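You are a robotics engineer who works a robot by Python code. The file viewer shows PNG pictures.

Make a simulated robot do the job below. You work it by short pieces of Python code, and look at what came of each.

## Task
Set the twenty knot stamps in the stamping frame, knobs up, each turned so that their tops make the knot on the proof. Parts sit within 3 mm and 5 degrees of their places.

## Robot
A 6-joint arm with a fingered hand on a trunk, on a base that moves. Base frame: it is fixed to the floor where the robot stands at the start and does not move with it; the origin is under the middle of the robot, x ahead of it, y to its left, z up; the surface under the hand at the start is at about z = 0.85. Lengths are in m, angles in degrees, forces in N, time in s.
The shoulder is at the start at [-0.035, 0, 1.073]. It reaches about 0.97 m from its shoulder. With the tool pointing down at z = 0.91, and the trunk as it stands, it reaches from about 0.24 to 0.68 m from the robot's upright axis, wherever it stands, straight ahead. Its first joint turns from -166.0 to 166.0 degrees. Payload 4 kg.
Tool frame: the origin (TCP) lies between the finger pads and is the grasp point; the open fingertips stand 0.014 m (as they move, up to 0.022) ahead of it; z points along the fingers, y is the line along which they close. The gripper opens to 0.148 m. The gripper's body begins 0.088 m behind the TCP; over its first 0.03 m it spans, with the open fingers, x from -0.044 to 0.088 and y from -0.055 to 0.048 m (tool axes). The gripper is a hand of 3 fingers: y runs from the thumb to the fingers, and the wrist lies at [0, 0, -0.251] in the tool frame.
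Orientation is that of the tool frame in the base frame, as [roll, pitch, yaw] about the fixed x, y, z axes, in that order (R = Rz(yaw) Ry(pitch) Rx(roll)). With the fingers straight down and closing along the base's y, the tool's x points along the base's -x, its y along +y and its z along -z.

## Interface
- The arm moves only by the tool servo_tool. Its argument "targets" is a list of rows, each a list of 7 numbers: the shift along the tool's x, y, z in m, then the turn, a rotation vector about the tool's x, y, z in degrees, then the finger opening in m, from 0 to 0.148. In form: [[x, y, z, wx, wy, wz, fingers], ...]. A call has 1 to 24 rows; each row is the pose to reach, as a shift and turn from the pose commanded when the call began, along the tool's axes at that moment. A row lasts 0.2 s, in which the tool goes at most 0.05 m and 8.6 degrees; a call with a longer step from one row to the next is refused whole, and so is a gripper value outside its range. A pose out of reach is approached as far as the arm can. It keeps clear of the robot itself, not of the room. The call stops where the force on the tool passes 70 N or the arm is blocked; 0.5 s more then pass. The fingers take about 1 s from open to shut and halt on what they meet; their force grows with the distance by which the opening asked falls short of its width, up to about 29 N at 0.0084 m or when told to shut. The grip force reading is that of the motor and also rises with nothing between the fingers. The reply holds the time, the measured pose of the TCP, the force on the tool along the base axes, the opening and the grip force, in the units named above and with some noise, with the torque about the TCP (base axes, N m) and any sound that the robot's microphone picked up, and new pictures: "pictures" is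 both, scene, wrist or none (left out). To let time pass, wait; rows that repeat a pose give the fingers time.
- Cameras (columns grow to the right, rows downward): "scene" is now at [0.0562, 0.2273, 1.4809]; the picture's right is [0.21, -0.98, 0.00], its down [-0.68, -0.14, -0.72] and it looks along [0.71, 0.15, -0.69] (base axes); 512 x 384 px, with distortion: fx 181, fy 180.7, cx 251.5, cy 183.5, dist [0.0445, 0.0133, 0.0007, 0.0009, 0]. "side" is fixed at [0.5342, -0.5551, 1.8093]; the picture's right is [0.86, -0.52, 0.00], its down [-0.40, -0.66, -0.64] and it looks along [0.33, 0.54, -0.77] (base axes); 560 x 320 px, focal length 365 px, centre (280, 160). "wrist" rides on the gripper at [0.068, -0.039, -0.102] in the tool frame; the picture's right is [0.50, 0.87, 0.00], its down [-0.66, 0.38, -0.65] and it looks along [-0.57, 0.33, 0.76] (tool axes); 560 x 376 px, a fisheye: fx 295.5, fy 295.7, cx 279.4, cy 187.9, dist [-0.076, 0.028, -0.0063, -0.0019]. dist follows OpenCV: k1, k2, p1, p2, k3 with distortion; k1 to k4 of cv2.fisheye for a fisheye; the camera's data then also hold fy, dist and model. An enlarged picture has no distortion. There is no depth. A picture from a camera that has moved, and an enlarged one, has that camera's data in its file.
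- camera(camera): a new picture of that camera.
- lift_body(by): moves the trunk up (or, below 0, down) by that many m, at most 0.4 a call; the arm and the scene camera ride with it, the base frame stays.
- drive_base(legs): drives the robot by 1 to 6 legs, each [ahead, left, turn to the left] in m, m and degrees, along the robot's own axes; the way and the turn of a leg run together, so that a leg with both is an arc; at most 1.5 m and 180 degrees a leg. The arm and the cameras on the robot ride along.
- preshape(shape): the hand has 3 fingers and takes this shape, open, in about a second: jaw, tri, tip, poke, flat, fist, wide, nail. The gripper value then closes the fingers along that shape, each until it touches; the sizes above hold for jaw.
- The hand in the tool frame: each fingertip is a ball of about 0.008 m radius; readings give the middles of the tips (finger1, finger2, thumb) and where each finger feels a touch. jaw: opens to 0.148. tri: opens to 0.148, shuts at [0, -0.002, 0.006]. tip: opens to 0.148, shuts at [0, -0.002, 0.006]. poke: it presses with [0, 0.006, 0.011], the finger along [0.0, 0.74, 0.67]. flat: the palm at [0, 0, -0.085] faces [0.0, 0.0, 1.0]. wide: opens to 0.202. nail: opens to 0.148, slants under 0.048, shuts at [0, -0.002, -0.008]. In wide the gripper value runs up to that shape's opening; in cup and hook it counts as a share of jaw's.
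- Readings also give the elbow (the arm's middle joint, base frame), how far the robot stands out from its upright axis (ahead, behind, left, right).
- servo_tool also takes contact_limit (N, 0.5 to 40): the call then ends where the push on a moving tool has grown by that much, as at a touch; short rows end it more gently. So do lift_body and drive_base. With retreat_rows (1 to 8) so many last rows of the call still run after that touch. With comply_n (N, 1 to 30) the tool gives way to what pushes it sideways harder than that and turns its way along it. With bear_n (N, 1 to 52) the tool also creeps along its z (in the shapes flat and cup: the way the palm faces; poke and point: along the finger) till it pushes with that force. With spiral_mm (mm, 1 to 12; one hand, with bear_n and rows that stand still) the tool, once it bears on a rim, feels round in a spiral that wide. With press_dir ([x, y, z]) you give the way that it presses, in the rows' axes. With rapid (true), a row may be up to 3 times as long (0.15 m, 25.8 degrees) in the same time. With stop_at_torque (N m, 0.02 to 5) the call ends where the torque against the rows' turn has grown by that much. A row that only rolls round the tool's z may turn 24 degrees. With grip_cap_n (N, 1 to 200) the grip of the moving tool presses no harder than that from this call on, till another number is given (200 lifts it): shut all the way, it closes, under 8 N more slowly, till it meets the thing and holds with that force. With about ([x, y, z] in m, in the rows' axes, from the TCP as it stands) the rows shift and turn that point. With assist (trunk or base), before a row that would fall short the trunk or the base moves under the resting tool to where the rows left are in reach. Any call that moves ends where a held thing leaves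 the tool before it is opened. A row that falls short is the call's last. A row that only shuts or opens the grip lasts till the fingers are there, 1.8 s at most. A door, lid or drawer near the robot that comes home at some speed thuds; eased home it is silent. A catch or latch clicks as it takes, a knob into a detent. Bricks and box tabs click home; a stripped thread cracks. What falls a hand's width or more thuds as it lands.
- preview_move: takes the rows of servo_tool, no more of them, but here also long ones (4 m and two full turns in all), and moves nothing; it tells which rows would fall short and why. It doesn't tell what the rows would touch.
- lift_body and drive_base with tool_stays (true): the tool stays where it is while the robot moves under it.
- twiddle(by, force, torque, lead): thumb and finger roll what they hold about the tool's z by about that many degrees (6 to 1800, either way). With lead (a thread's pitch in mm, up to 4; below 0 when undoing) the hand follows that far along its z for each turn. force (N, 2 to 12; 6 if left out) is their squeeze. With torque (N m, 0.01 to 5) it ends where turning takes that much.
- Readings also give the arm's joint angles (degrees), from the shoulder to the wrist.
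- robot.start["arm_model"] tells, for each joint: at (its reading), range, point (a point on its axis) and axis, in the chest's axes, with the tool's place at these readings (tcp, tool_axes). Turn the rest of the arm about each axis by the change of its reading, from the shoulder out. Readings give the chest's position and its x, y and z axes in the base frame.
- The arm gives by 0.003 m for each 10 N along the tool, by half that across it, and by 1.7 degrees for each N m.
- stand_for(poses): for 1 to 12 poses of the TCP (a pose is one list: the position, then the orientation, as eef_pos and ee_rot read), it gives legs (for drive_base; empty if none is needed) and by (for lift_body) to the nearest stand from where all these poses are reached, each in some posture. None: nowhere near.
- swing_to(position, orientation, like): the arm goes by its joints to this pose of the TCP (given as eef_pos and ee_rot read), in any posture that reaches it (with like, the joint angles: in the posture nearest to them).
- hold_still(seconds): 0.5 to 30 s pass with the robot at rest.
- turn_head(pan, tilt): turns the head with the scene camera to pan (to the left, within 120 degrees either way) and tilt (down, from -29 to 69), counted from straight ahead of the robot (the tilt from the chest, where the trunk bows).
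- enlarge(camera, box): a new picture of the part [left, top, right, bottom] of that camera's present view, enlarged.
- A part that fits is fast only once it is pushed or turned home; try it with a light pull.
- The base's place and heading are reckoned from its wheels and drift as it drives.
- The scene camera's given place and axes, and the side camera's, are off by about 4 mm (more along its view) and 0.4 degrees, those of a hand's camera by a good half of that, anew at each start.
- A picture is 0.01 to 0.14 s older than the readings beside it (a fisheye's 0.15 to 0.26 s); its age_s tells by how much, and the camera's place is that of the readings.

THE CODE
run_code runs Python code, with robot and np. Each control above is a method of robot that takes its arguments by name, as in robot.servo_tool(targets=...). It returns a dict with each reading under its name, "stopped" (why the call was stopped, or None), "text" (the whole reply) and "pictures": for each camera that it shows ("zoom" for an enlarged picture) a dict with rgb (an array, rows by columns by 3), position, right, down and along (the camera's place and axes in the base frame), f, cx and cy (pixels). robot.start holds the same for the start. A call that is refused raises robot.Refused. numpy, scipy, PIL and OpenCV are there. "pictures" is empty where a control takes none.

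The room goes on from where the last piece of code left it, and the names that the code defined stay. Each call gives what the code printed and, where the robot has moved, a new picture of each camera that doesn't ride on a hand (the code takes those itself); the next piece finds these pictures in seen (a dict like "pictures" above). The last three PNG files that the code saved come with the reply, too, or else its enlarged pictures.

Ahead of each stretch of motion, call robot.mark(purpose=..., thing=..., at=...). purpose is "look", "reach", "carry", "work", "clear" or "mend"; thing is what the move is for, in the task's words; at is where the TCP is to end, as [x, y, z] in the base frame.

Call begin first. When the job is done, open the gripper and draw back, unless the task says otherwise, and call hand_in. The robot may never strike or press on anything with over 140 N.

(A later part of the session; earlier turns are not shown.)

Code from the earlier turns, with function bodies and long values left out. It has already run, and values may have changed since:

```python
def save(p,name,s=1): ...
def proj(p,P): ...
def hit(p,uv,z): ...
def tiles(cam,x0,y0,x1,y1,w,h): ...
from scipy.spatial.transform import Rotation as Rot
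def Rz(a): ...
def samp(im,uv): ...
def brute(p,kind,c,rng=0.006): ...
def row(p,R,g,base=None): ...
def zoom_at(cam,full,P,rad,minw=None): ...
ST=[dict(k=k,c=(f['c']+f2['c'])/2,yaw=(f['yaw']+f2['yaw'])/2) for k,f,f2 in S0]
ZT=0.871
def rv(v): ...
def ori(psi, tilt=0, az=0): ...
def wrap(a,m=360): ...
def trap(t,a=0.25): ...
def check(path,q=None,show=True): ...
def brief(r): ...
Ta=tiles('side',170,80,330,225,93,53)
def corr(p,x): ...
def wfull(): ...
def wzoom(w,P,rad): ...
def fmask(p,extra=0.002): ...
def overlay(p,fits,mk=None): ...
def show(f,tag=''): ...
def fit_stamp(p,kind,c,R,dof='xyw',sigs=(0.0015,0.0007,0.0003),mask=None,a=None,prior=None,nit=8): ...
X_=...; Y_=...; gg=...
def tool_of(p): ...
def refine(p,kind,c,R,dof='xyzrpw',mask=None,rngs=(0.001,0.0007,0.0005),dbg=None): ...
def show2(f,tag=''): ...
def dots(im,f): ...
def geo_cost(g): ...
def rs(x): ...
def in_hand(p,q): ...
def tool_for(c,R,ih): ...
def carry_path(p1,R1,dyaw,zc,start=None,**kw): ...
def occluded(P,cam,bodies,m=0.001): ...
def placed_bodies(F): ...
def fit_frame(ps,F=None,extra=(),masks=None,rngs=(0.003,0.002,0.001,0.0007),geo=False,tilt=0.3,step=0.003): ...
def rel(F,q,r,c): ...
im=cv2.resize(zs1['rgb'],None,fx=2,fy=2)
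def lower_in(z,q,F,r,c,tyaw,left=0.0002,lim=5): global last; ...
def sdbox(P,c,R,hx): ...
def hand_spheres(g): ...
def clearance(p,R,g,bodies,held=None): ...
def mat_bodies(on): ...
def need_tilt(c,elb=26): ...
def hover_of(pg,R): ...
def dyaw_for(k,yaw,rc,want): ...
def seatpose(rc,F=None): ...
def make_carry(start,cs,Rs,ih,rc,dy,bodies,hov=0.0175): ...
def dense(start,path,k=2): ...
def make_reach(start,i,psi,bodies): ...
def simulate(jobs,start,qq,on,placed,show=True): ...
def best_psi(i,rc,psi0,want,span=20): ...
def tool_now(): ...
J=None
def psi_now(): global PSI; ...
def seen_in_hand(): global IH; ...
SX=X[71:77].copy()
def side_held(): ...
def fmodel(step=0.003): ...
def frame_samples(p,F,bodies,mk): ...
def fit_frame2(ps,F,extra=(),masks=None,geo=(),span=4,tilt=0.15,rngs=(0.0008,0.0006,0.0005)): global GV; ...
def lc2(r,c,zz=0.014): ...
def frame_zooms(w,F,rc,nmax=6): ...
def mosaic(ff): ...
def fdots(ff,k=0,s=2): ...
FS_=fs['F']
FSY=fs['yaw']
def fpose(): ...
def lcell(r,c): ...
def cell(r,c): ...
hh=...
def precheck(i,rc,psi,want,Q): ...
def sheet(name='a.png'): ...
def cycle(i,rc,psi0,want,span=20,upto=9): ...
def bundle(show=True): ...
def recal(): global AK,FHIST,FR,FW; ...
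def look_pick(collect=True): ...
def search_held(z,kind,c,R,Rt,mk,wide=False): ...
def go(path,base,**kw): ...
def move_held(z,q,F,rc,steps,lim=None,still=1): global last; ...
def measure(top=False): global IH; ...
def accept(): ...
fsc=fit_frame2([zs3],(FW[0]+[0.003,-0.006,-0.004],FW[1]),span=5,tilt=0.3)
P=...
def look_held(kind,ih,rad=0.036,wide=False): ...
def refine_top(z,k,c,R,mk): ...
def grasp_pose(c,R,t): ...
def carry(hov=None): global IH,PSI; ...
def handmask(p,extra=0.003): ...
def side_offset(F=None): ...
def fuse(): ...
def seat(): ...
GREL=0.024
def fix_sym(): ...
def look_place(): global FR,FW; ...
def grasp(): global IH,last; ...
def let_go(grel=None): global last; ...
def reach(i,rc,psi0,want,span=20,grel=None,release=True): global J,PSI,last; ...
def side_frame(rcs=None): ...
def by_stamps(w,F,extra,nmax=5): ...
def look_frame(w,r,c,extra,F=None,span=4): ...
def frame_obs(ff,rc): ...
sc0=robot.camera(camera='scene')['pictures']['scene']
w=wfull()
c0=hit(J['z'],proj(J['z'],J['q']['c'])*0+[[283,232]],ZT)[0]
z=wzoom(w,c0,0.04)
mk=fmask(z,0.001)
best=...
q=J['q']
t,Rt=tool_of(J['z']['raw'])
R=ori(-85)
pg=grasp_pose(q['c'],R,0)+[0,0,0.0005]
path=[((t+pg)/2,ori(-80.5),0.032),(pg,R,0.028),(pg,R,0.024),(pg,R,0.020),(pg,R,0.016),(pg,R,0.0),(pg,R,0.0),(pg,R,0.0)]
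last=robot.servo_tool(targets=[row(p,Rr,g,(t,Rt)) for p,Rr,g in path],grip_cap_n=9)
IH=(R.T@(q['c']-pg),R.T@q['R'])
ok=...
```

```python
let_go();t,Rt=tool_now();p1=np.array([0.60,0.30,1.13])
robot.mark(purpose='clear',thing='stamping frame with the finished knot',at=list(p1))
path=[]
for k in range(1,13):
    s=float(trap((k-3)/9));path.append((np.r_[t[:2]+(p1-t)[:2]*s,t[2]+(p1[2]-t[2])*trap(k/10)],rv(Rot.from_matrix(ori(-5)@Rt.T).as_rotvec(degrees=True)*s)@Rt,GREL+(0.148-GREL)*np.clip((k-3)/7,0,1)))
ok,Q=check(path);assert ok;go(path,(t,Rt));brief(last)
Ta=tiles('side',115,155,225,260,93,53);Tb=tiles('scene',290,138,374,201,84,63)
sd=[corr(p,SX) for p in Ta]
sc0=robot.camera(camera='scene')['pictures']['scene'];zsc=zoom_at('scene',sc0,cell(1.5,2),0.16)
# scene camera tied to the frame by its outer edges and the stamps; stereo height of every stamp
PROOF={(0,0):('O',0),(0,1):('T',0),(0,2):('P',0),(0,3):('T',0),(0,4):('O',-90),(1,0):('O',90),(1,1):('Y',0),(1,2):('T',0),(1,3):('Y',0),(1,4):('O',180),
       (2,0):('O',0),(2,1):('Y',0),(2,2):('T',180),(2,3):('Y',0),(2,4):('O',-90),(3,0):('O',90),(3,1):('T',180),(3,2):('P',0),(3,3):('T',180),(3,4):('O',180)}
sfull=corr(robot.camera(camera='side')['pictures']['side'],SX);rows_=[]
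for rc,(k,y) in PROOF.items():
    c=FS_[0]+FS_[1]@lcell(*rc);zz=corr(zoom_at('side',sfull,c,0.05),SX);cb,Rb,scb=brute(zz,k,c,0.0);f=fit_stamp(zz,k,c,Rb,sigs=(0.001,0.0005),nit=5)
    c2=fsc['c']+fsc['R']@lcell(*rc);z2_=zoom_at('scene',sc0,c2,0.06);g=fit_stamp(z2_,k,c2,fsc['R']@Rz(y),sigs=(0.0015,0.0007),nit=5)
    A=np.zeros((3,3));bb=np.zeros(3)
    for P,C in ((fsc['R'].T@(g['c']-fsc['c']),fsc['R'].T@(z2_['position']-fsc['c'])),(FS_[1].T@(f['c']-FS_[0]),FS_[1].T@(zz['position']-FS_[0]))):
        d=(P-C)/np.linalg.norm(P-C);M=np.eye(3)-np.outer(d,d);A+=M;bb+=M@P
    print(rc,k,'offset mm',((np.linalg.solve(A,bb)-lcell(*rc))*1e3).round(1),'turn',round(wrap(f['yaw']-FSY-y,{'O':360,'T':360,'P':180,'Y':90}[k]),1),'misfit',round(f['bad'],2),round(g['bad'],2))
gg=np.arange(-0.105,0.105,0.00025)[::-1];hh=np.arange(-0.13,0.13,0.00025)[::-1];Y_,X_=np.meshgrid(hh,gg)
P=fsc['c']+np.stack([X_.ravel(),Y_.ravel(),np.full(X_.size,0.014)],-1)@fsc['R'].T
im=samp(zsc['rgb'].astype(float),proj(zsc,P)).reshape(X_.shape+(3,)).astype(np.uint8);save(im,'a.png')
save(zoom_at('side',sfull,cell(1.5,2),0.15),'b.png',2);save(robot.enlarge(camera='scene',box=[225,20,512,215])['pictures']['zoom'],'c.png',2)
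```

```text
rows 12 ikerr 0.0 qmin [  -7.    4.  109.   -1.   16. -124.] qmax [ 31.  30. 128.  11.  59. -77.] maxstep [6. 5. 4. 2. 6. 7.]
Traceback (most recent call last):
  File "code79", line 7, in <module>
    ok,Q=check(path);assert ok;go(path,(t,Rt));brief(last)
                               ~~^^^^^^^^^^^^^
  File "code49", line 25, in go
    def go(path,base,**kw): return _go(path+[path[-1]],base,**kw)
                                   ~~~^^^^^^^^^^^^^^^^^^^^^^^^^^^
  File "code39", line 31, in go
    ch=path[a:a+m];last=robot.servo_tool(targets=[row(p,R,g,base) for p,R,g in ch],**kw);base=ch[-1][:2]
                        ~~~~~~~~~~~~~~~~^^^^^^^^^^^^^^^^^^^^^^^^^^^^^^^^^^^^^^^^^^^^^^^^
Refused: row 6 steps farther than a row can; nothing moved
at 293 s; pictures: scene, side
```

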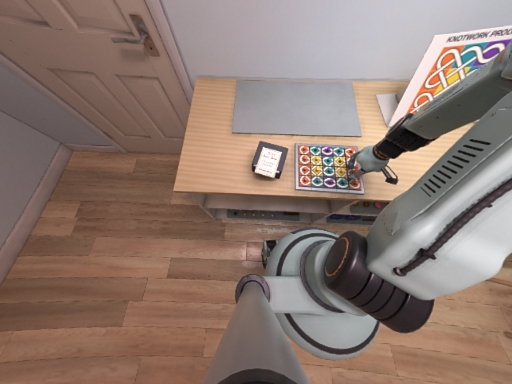

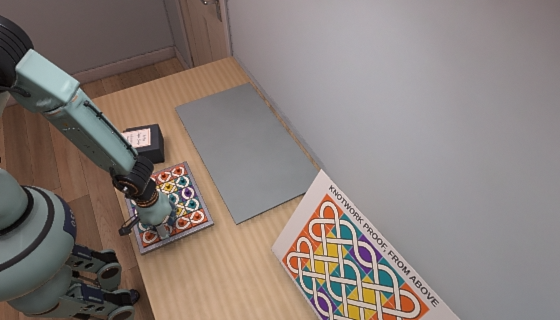

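```python
t,Rt=tool_now();path=[]
for k in range(1,15):
    s=float(trap((k-3)/11));path.append((np.r_[t[:2]+(p1-t)[:2]*s,t[2]+(p1[2]-t[2])*trap(k/11)],rv(Rot.from_matrix(ori(-5)@Rt.T).as_rotvec(degrees=True)*s)@Rt,GREL+(0.148-GREL)*np.clip((k-3)/8,0,1)))
ok,Q=check(path);assert ok;go(path,(t,Rt));brief(last)
sc0=robot.camera(camera='scene')['pictures']['scene'];zsc=zoom_at('scene',sc0,cell(1.5,2),0.16)
PROOF={(0,0):('O',0),(0,1):('T',0),(0,2):('P',0),(0,3):('T',0),(0,4):('O',-90),(1,0):('O',90),(1,1):('Y',0),(1,2):('T',0),(1,3):('Y',0),(1,4):('O',180),
       (2,0):('O',0),(2,1):('Y',0),(2,2):('T',180),(2,3):('Y',0),(2,4):('O',-90),(3,0):('O',90),(3,1):('T',180),(3,2):('P',0),(3,3):('T',180),(3,4):('O',180)}
sfull=corr(robot.camera(camera='side')['pictures']['side'],SX)
for rc,(k,y) in PROOF.items():
    c=FS_[0]+FS_[1]@lcell(*rc);zz=corr(zoom_at('side',sfull,c,0.05),SX);cb,Rb,scb=brute(zz,k,c,0.0);f=fit_stamp(zz,k,c,Rb,sigs=(0.001,0.0005),nit=5)
    c2=fsc['c']+fsc['R']@lcell(*rc);z2_=zoom_at('scene',sc0,c2,0.06);g=fit_stamp(z2_,k,c2,fsc['R']@Rz(y),sigs=(0.0015,0.0007),nit=5)
    A=np.zeros((3,3));bb=np.zeros(3)
    for P,C in ((fsc['R'].T@(g['c']-fsc['c']),fsc['R'].T@(z2_['position']-fsc['c'])),(FS_[1].T@(f['c']-FS_[0]),FS_[1].T@(zz['position']-FS_[0]))):
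        d=(P-C)/np.linalg.norm(P-C);M=np.eye(3)-np.outer(d,d);A+=M;bb+=M@P
    print(rc,k,'offset mm',((np.linalg.solve(A,bb)-lcell(*rc))*1e3).round(1),'turn',round(wrap(f['yaw']-FSY-y,{'O':360,'T':360,'P':180,'Y':90}[k]),1),'misfit',round(f['bad'],2),round(g['bad'],2))
gg=np.arange(-0.11,0.11,0.00025)[::-1];hh=np.arange(-0.135,0.135,0.00025)[::-1];Y_,X_=np.meshgrid(hh,gg)
P=fsc['c']+np.stack([X_.ravel(),Y_.ravel(),np.full(X_.size,0.014)],-1)@fsc['R'].T
im=samp(zsc['rgb'].astype(float),proj(zsc,P)).reshape(X_.shape+(3,)).astype(np.uint8);save(im,'a.png')
save(zoom_at('side',sfull,cell(1.5,2),0.15),'b.png',2);save(robot.enlarge(camera='scene',box=[225,20,512,215])['pictures']['zoom'],'c.png',2)
```

```text
rows 14 ikerr 0.0001 qmin [  -7.    4.  109.   -1.   16. -124.] qmax [ 31.  30. 128.  11.  59. -77.] maxstep [5. 4. 3. 1. 5. 6.]
{'t': 296.7, 'eef_pos': [0.6007, 0.3002, 1.1301], 'ee_rot': [-179.7, 0.0, 174.7], 'contact_force': [0.9, -0.6, -0.1], 'grip_width': 0.1472, 'gripper_force': 0.0, 'joint angles': [-7.5, 7.9, 0.0, 108.7, -1.0, 59.2, -76.6], 'stopped': None} []
(0, 0) O offset mm [-0.5  0.4 -0.3] turn 0.1 misfit 0.01 0.01
(0, 1) T offset mm [-0.4  0.3 -0.2] turn 0.1 misfit 0.0 0.01
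(0, 2) P offset mm [ 0.2 -0.8 -0. ] turn 0.1 misfit 0.0 0.01
(0, 3) T offset mm [-0.4  0.2  0.2] turn 0.2 misfit 0.0 0.01
(0, 4) O offset mm [-0.4 -0.4  0.1] turn 0.2 misfit 0.0 0.0
(1, 0) O offset mm [-0.5 -0.1 -0.1] turn 0.2 misfit 0.01 0.0
(1, 1) Y offset mm [ 0.5 -0.5 -0.3] turn 0.1 misfit 0.0 0.0
(1, 2) T offset mm [-0.6 -0.8  0. ] turn 0.2 misfit 0.0 0.0
(1, 3) Y offset mm [0.  0.2 0.3] turn 0.2 misfit 0.0 0.0
(1, 4) O offset mm [ 0.2 -0.4  0.1] turn 0.0 misfit 0.0 0.0
(2, 0) O offset mm [-0.5  0.2 -0. ] turn 0.1 misfit 0.0 0.0
(2, 1) Y offset mm [-0.4 -0.7 -0.1] turn 0.2 misfit 0.0 0.0
(2, 2) T offset mm [-0.7 -0.6  0.2] turn 0.2 misfit 0.0 0.0
(2, 3) Y offset mm [-0.5  0.3  0.2] turn 0.2 misfit 0.0 0.0
(2, 4) O offset mm [-0.1 -0.3  0.1] turn 0.1 misfit 0.0 0.01
(3, 0) O offset mm [-0.   0.3 -0.2] turn 0.2 misfit 0.01 0.0
(3, 1) T offset mm [-0.4  0.2  0. ] turn 0.2 misfit 0.0 0.0
(3, 2) P offset mm [-0.6 -0.1  0. ] turn 0.2 misfit 0.0 0.0
(3, 3) T offset mm [ 0.  -0.8  0.1] turn 0.2 misfit 0.0 0.0
(3, 4) O offset mm [-0.1  0.   0.3] turn -0.3 misfit 0.0 0.01
at 297 s; pictures: scene, side, a.png, b.png, c.png
```

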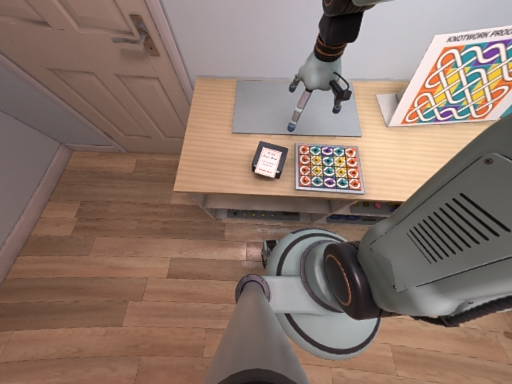

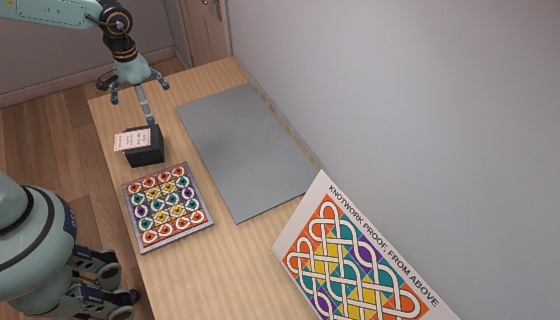

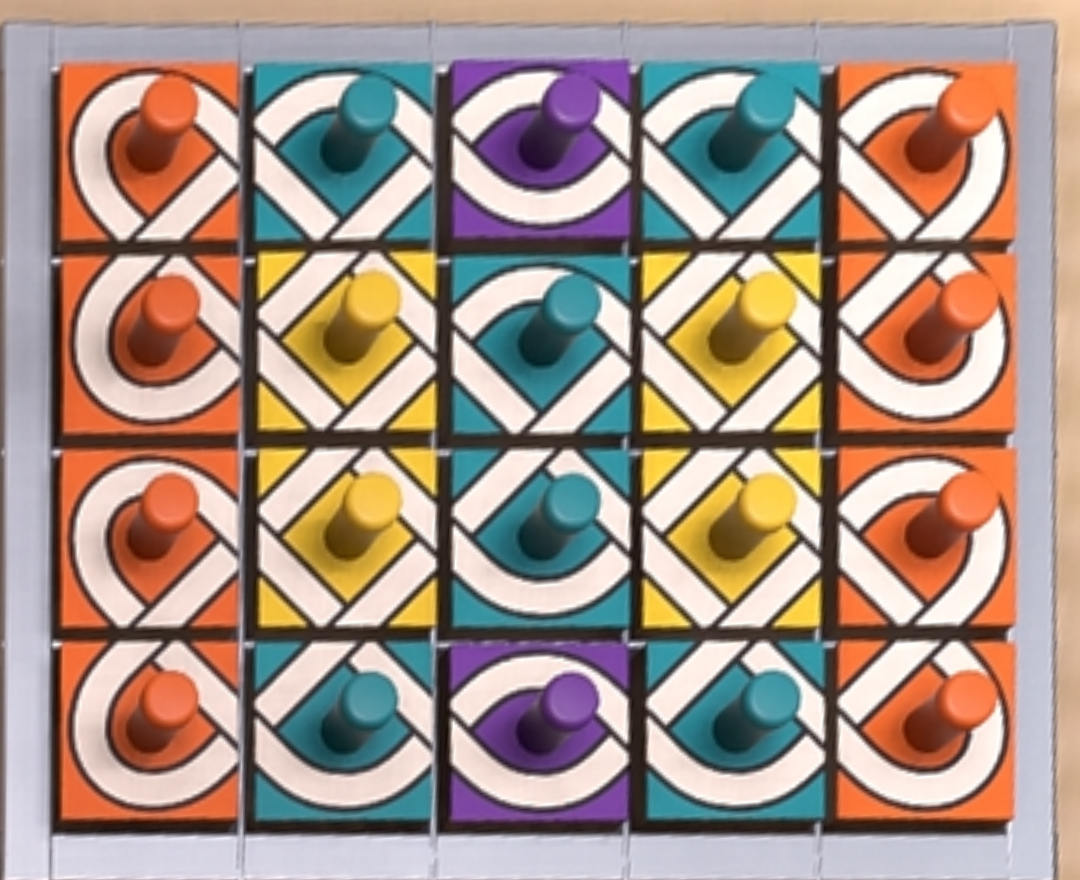

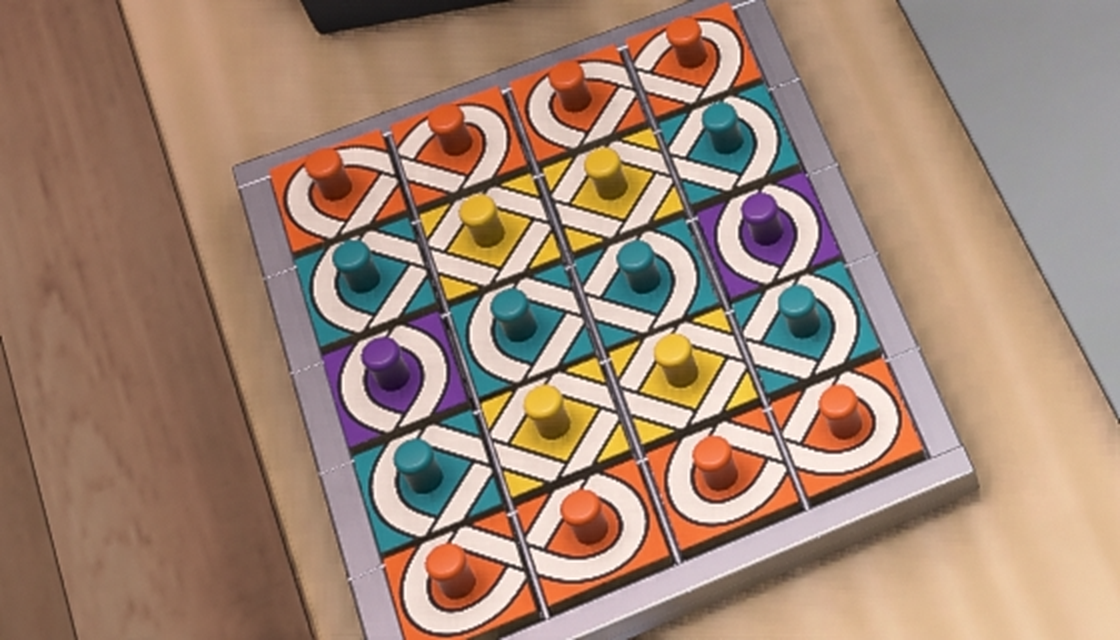

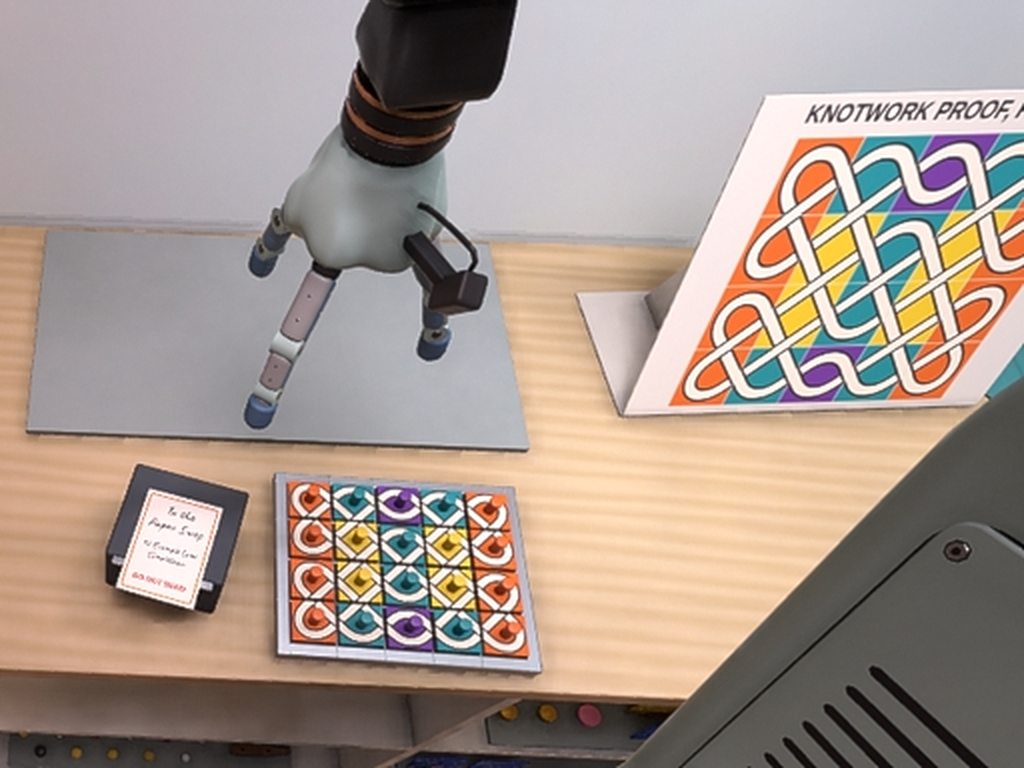

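Request:
hand_in()

```text
Handed in.
```

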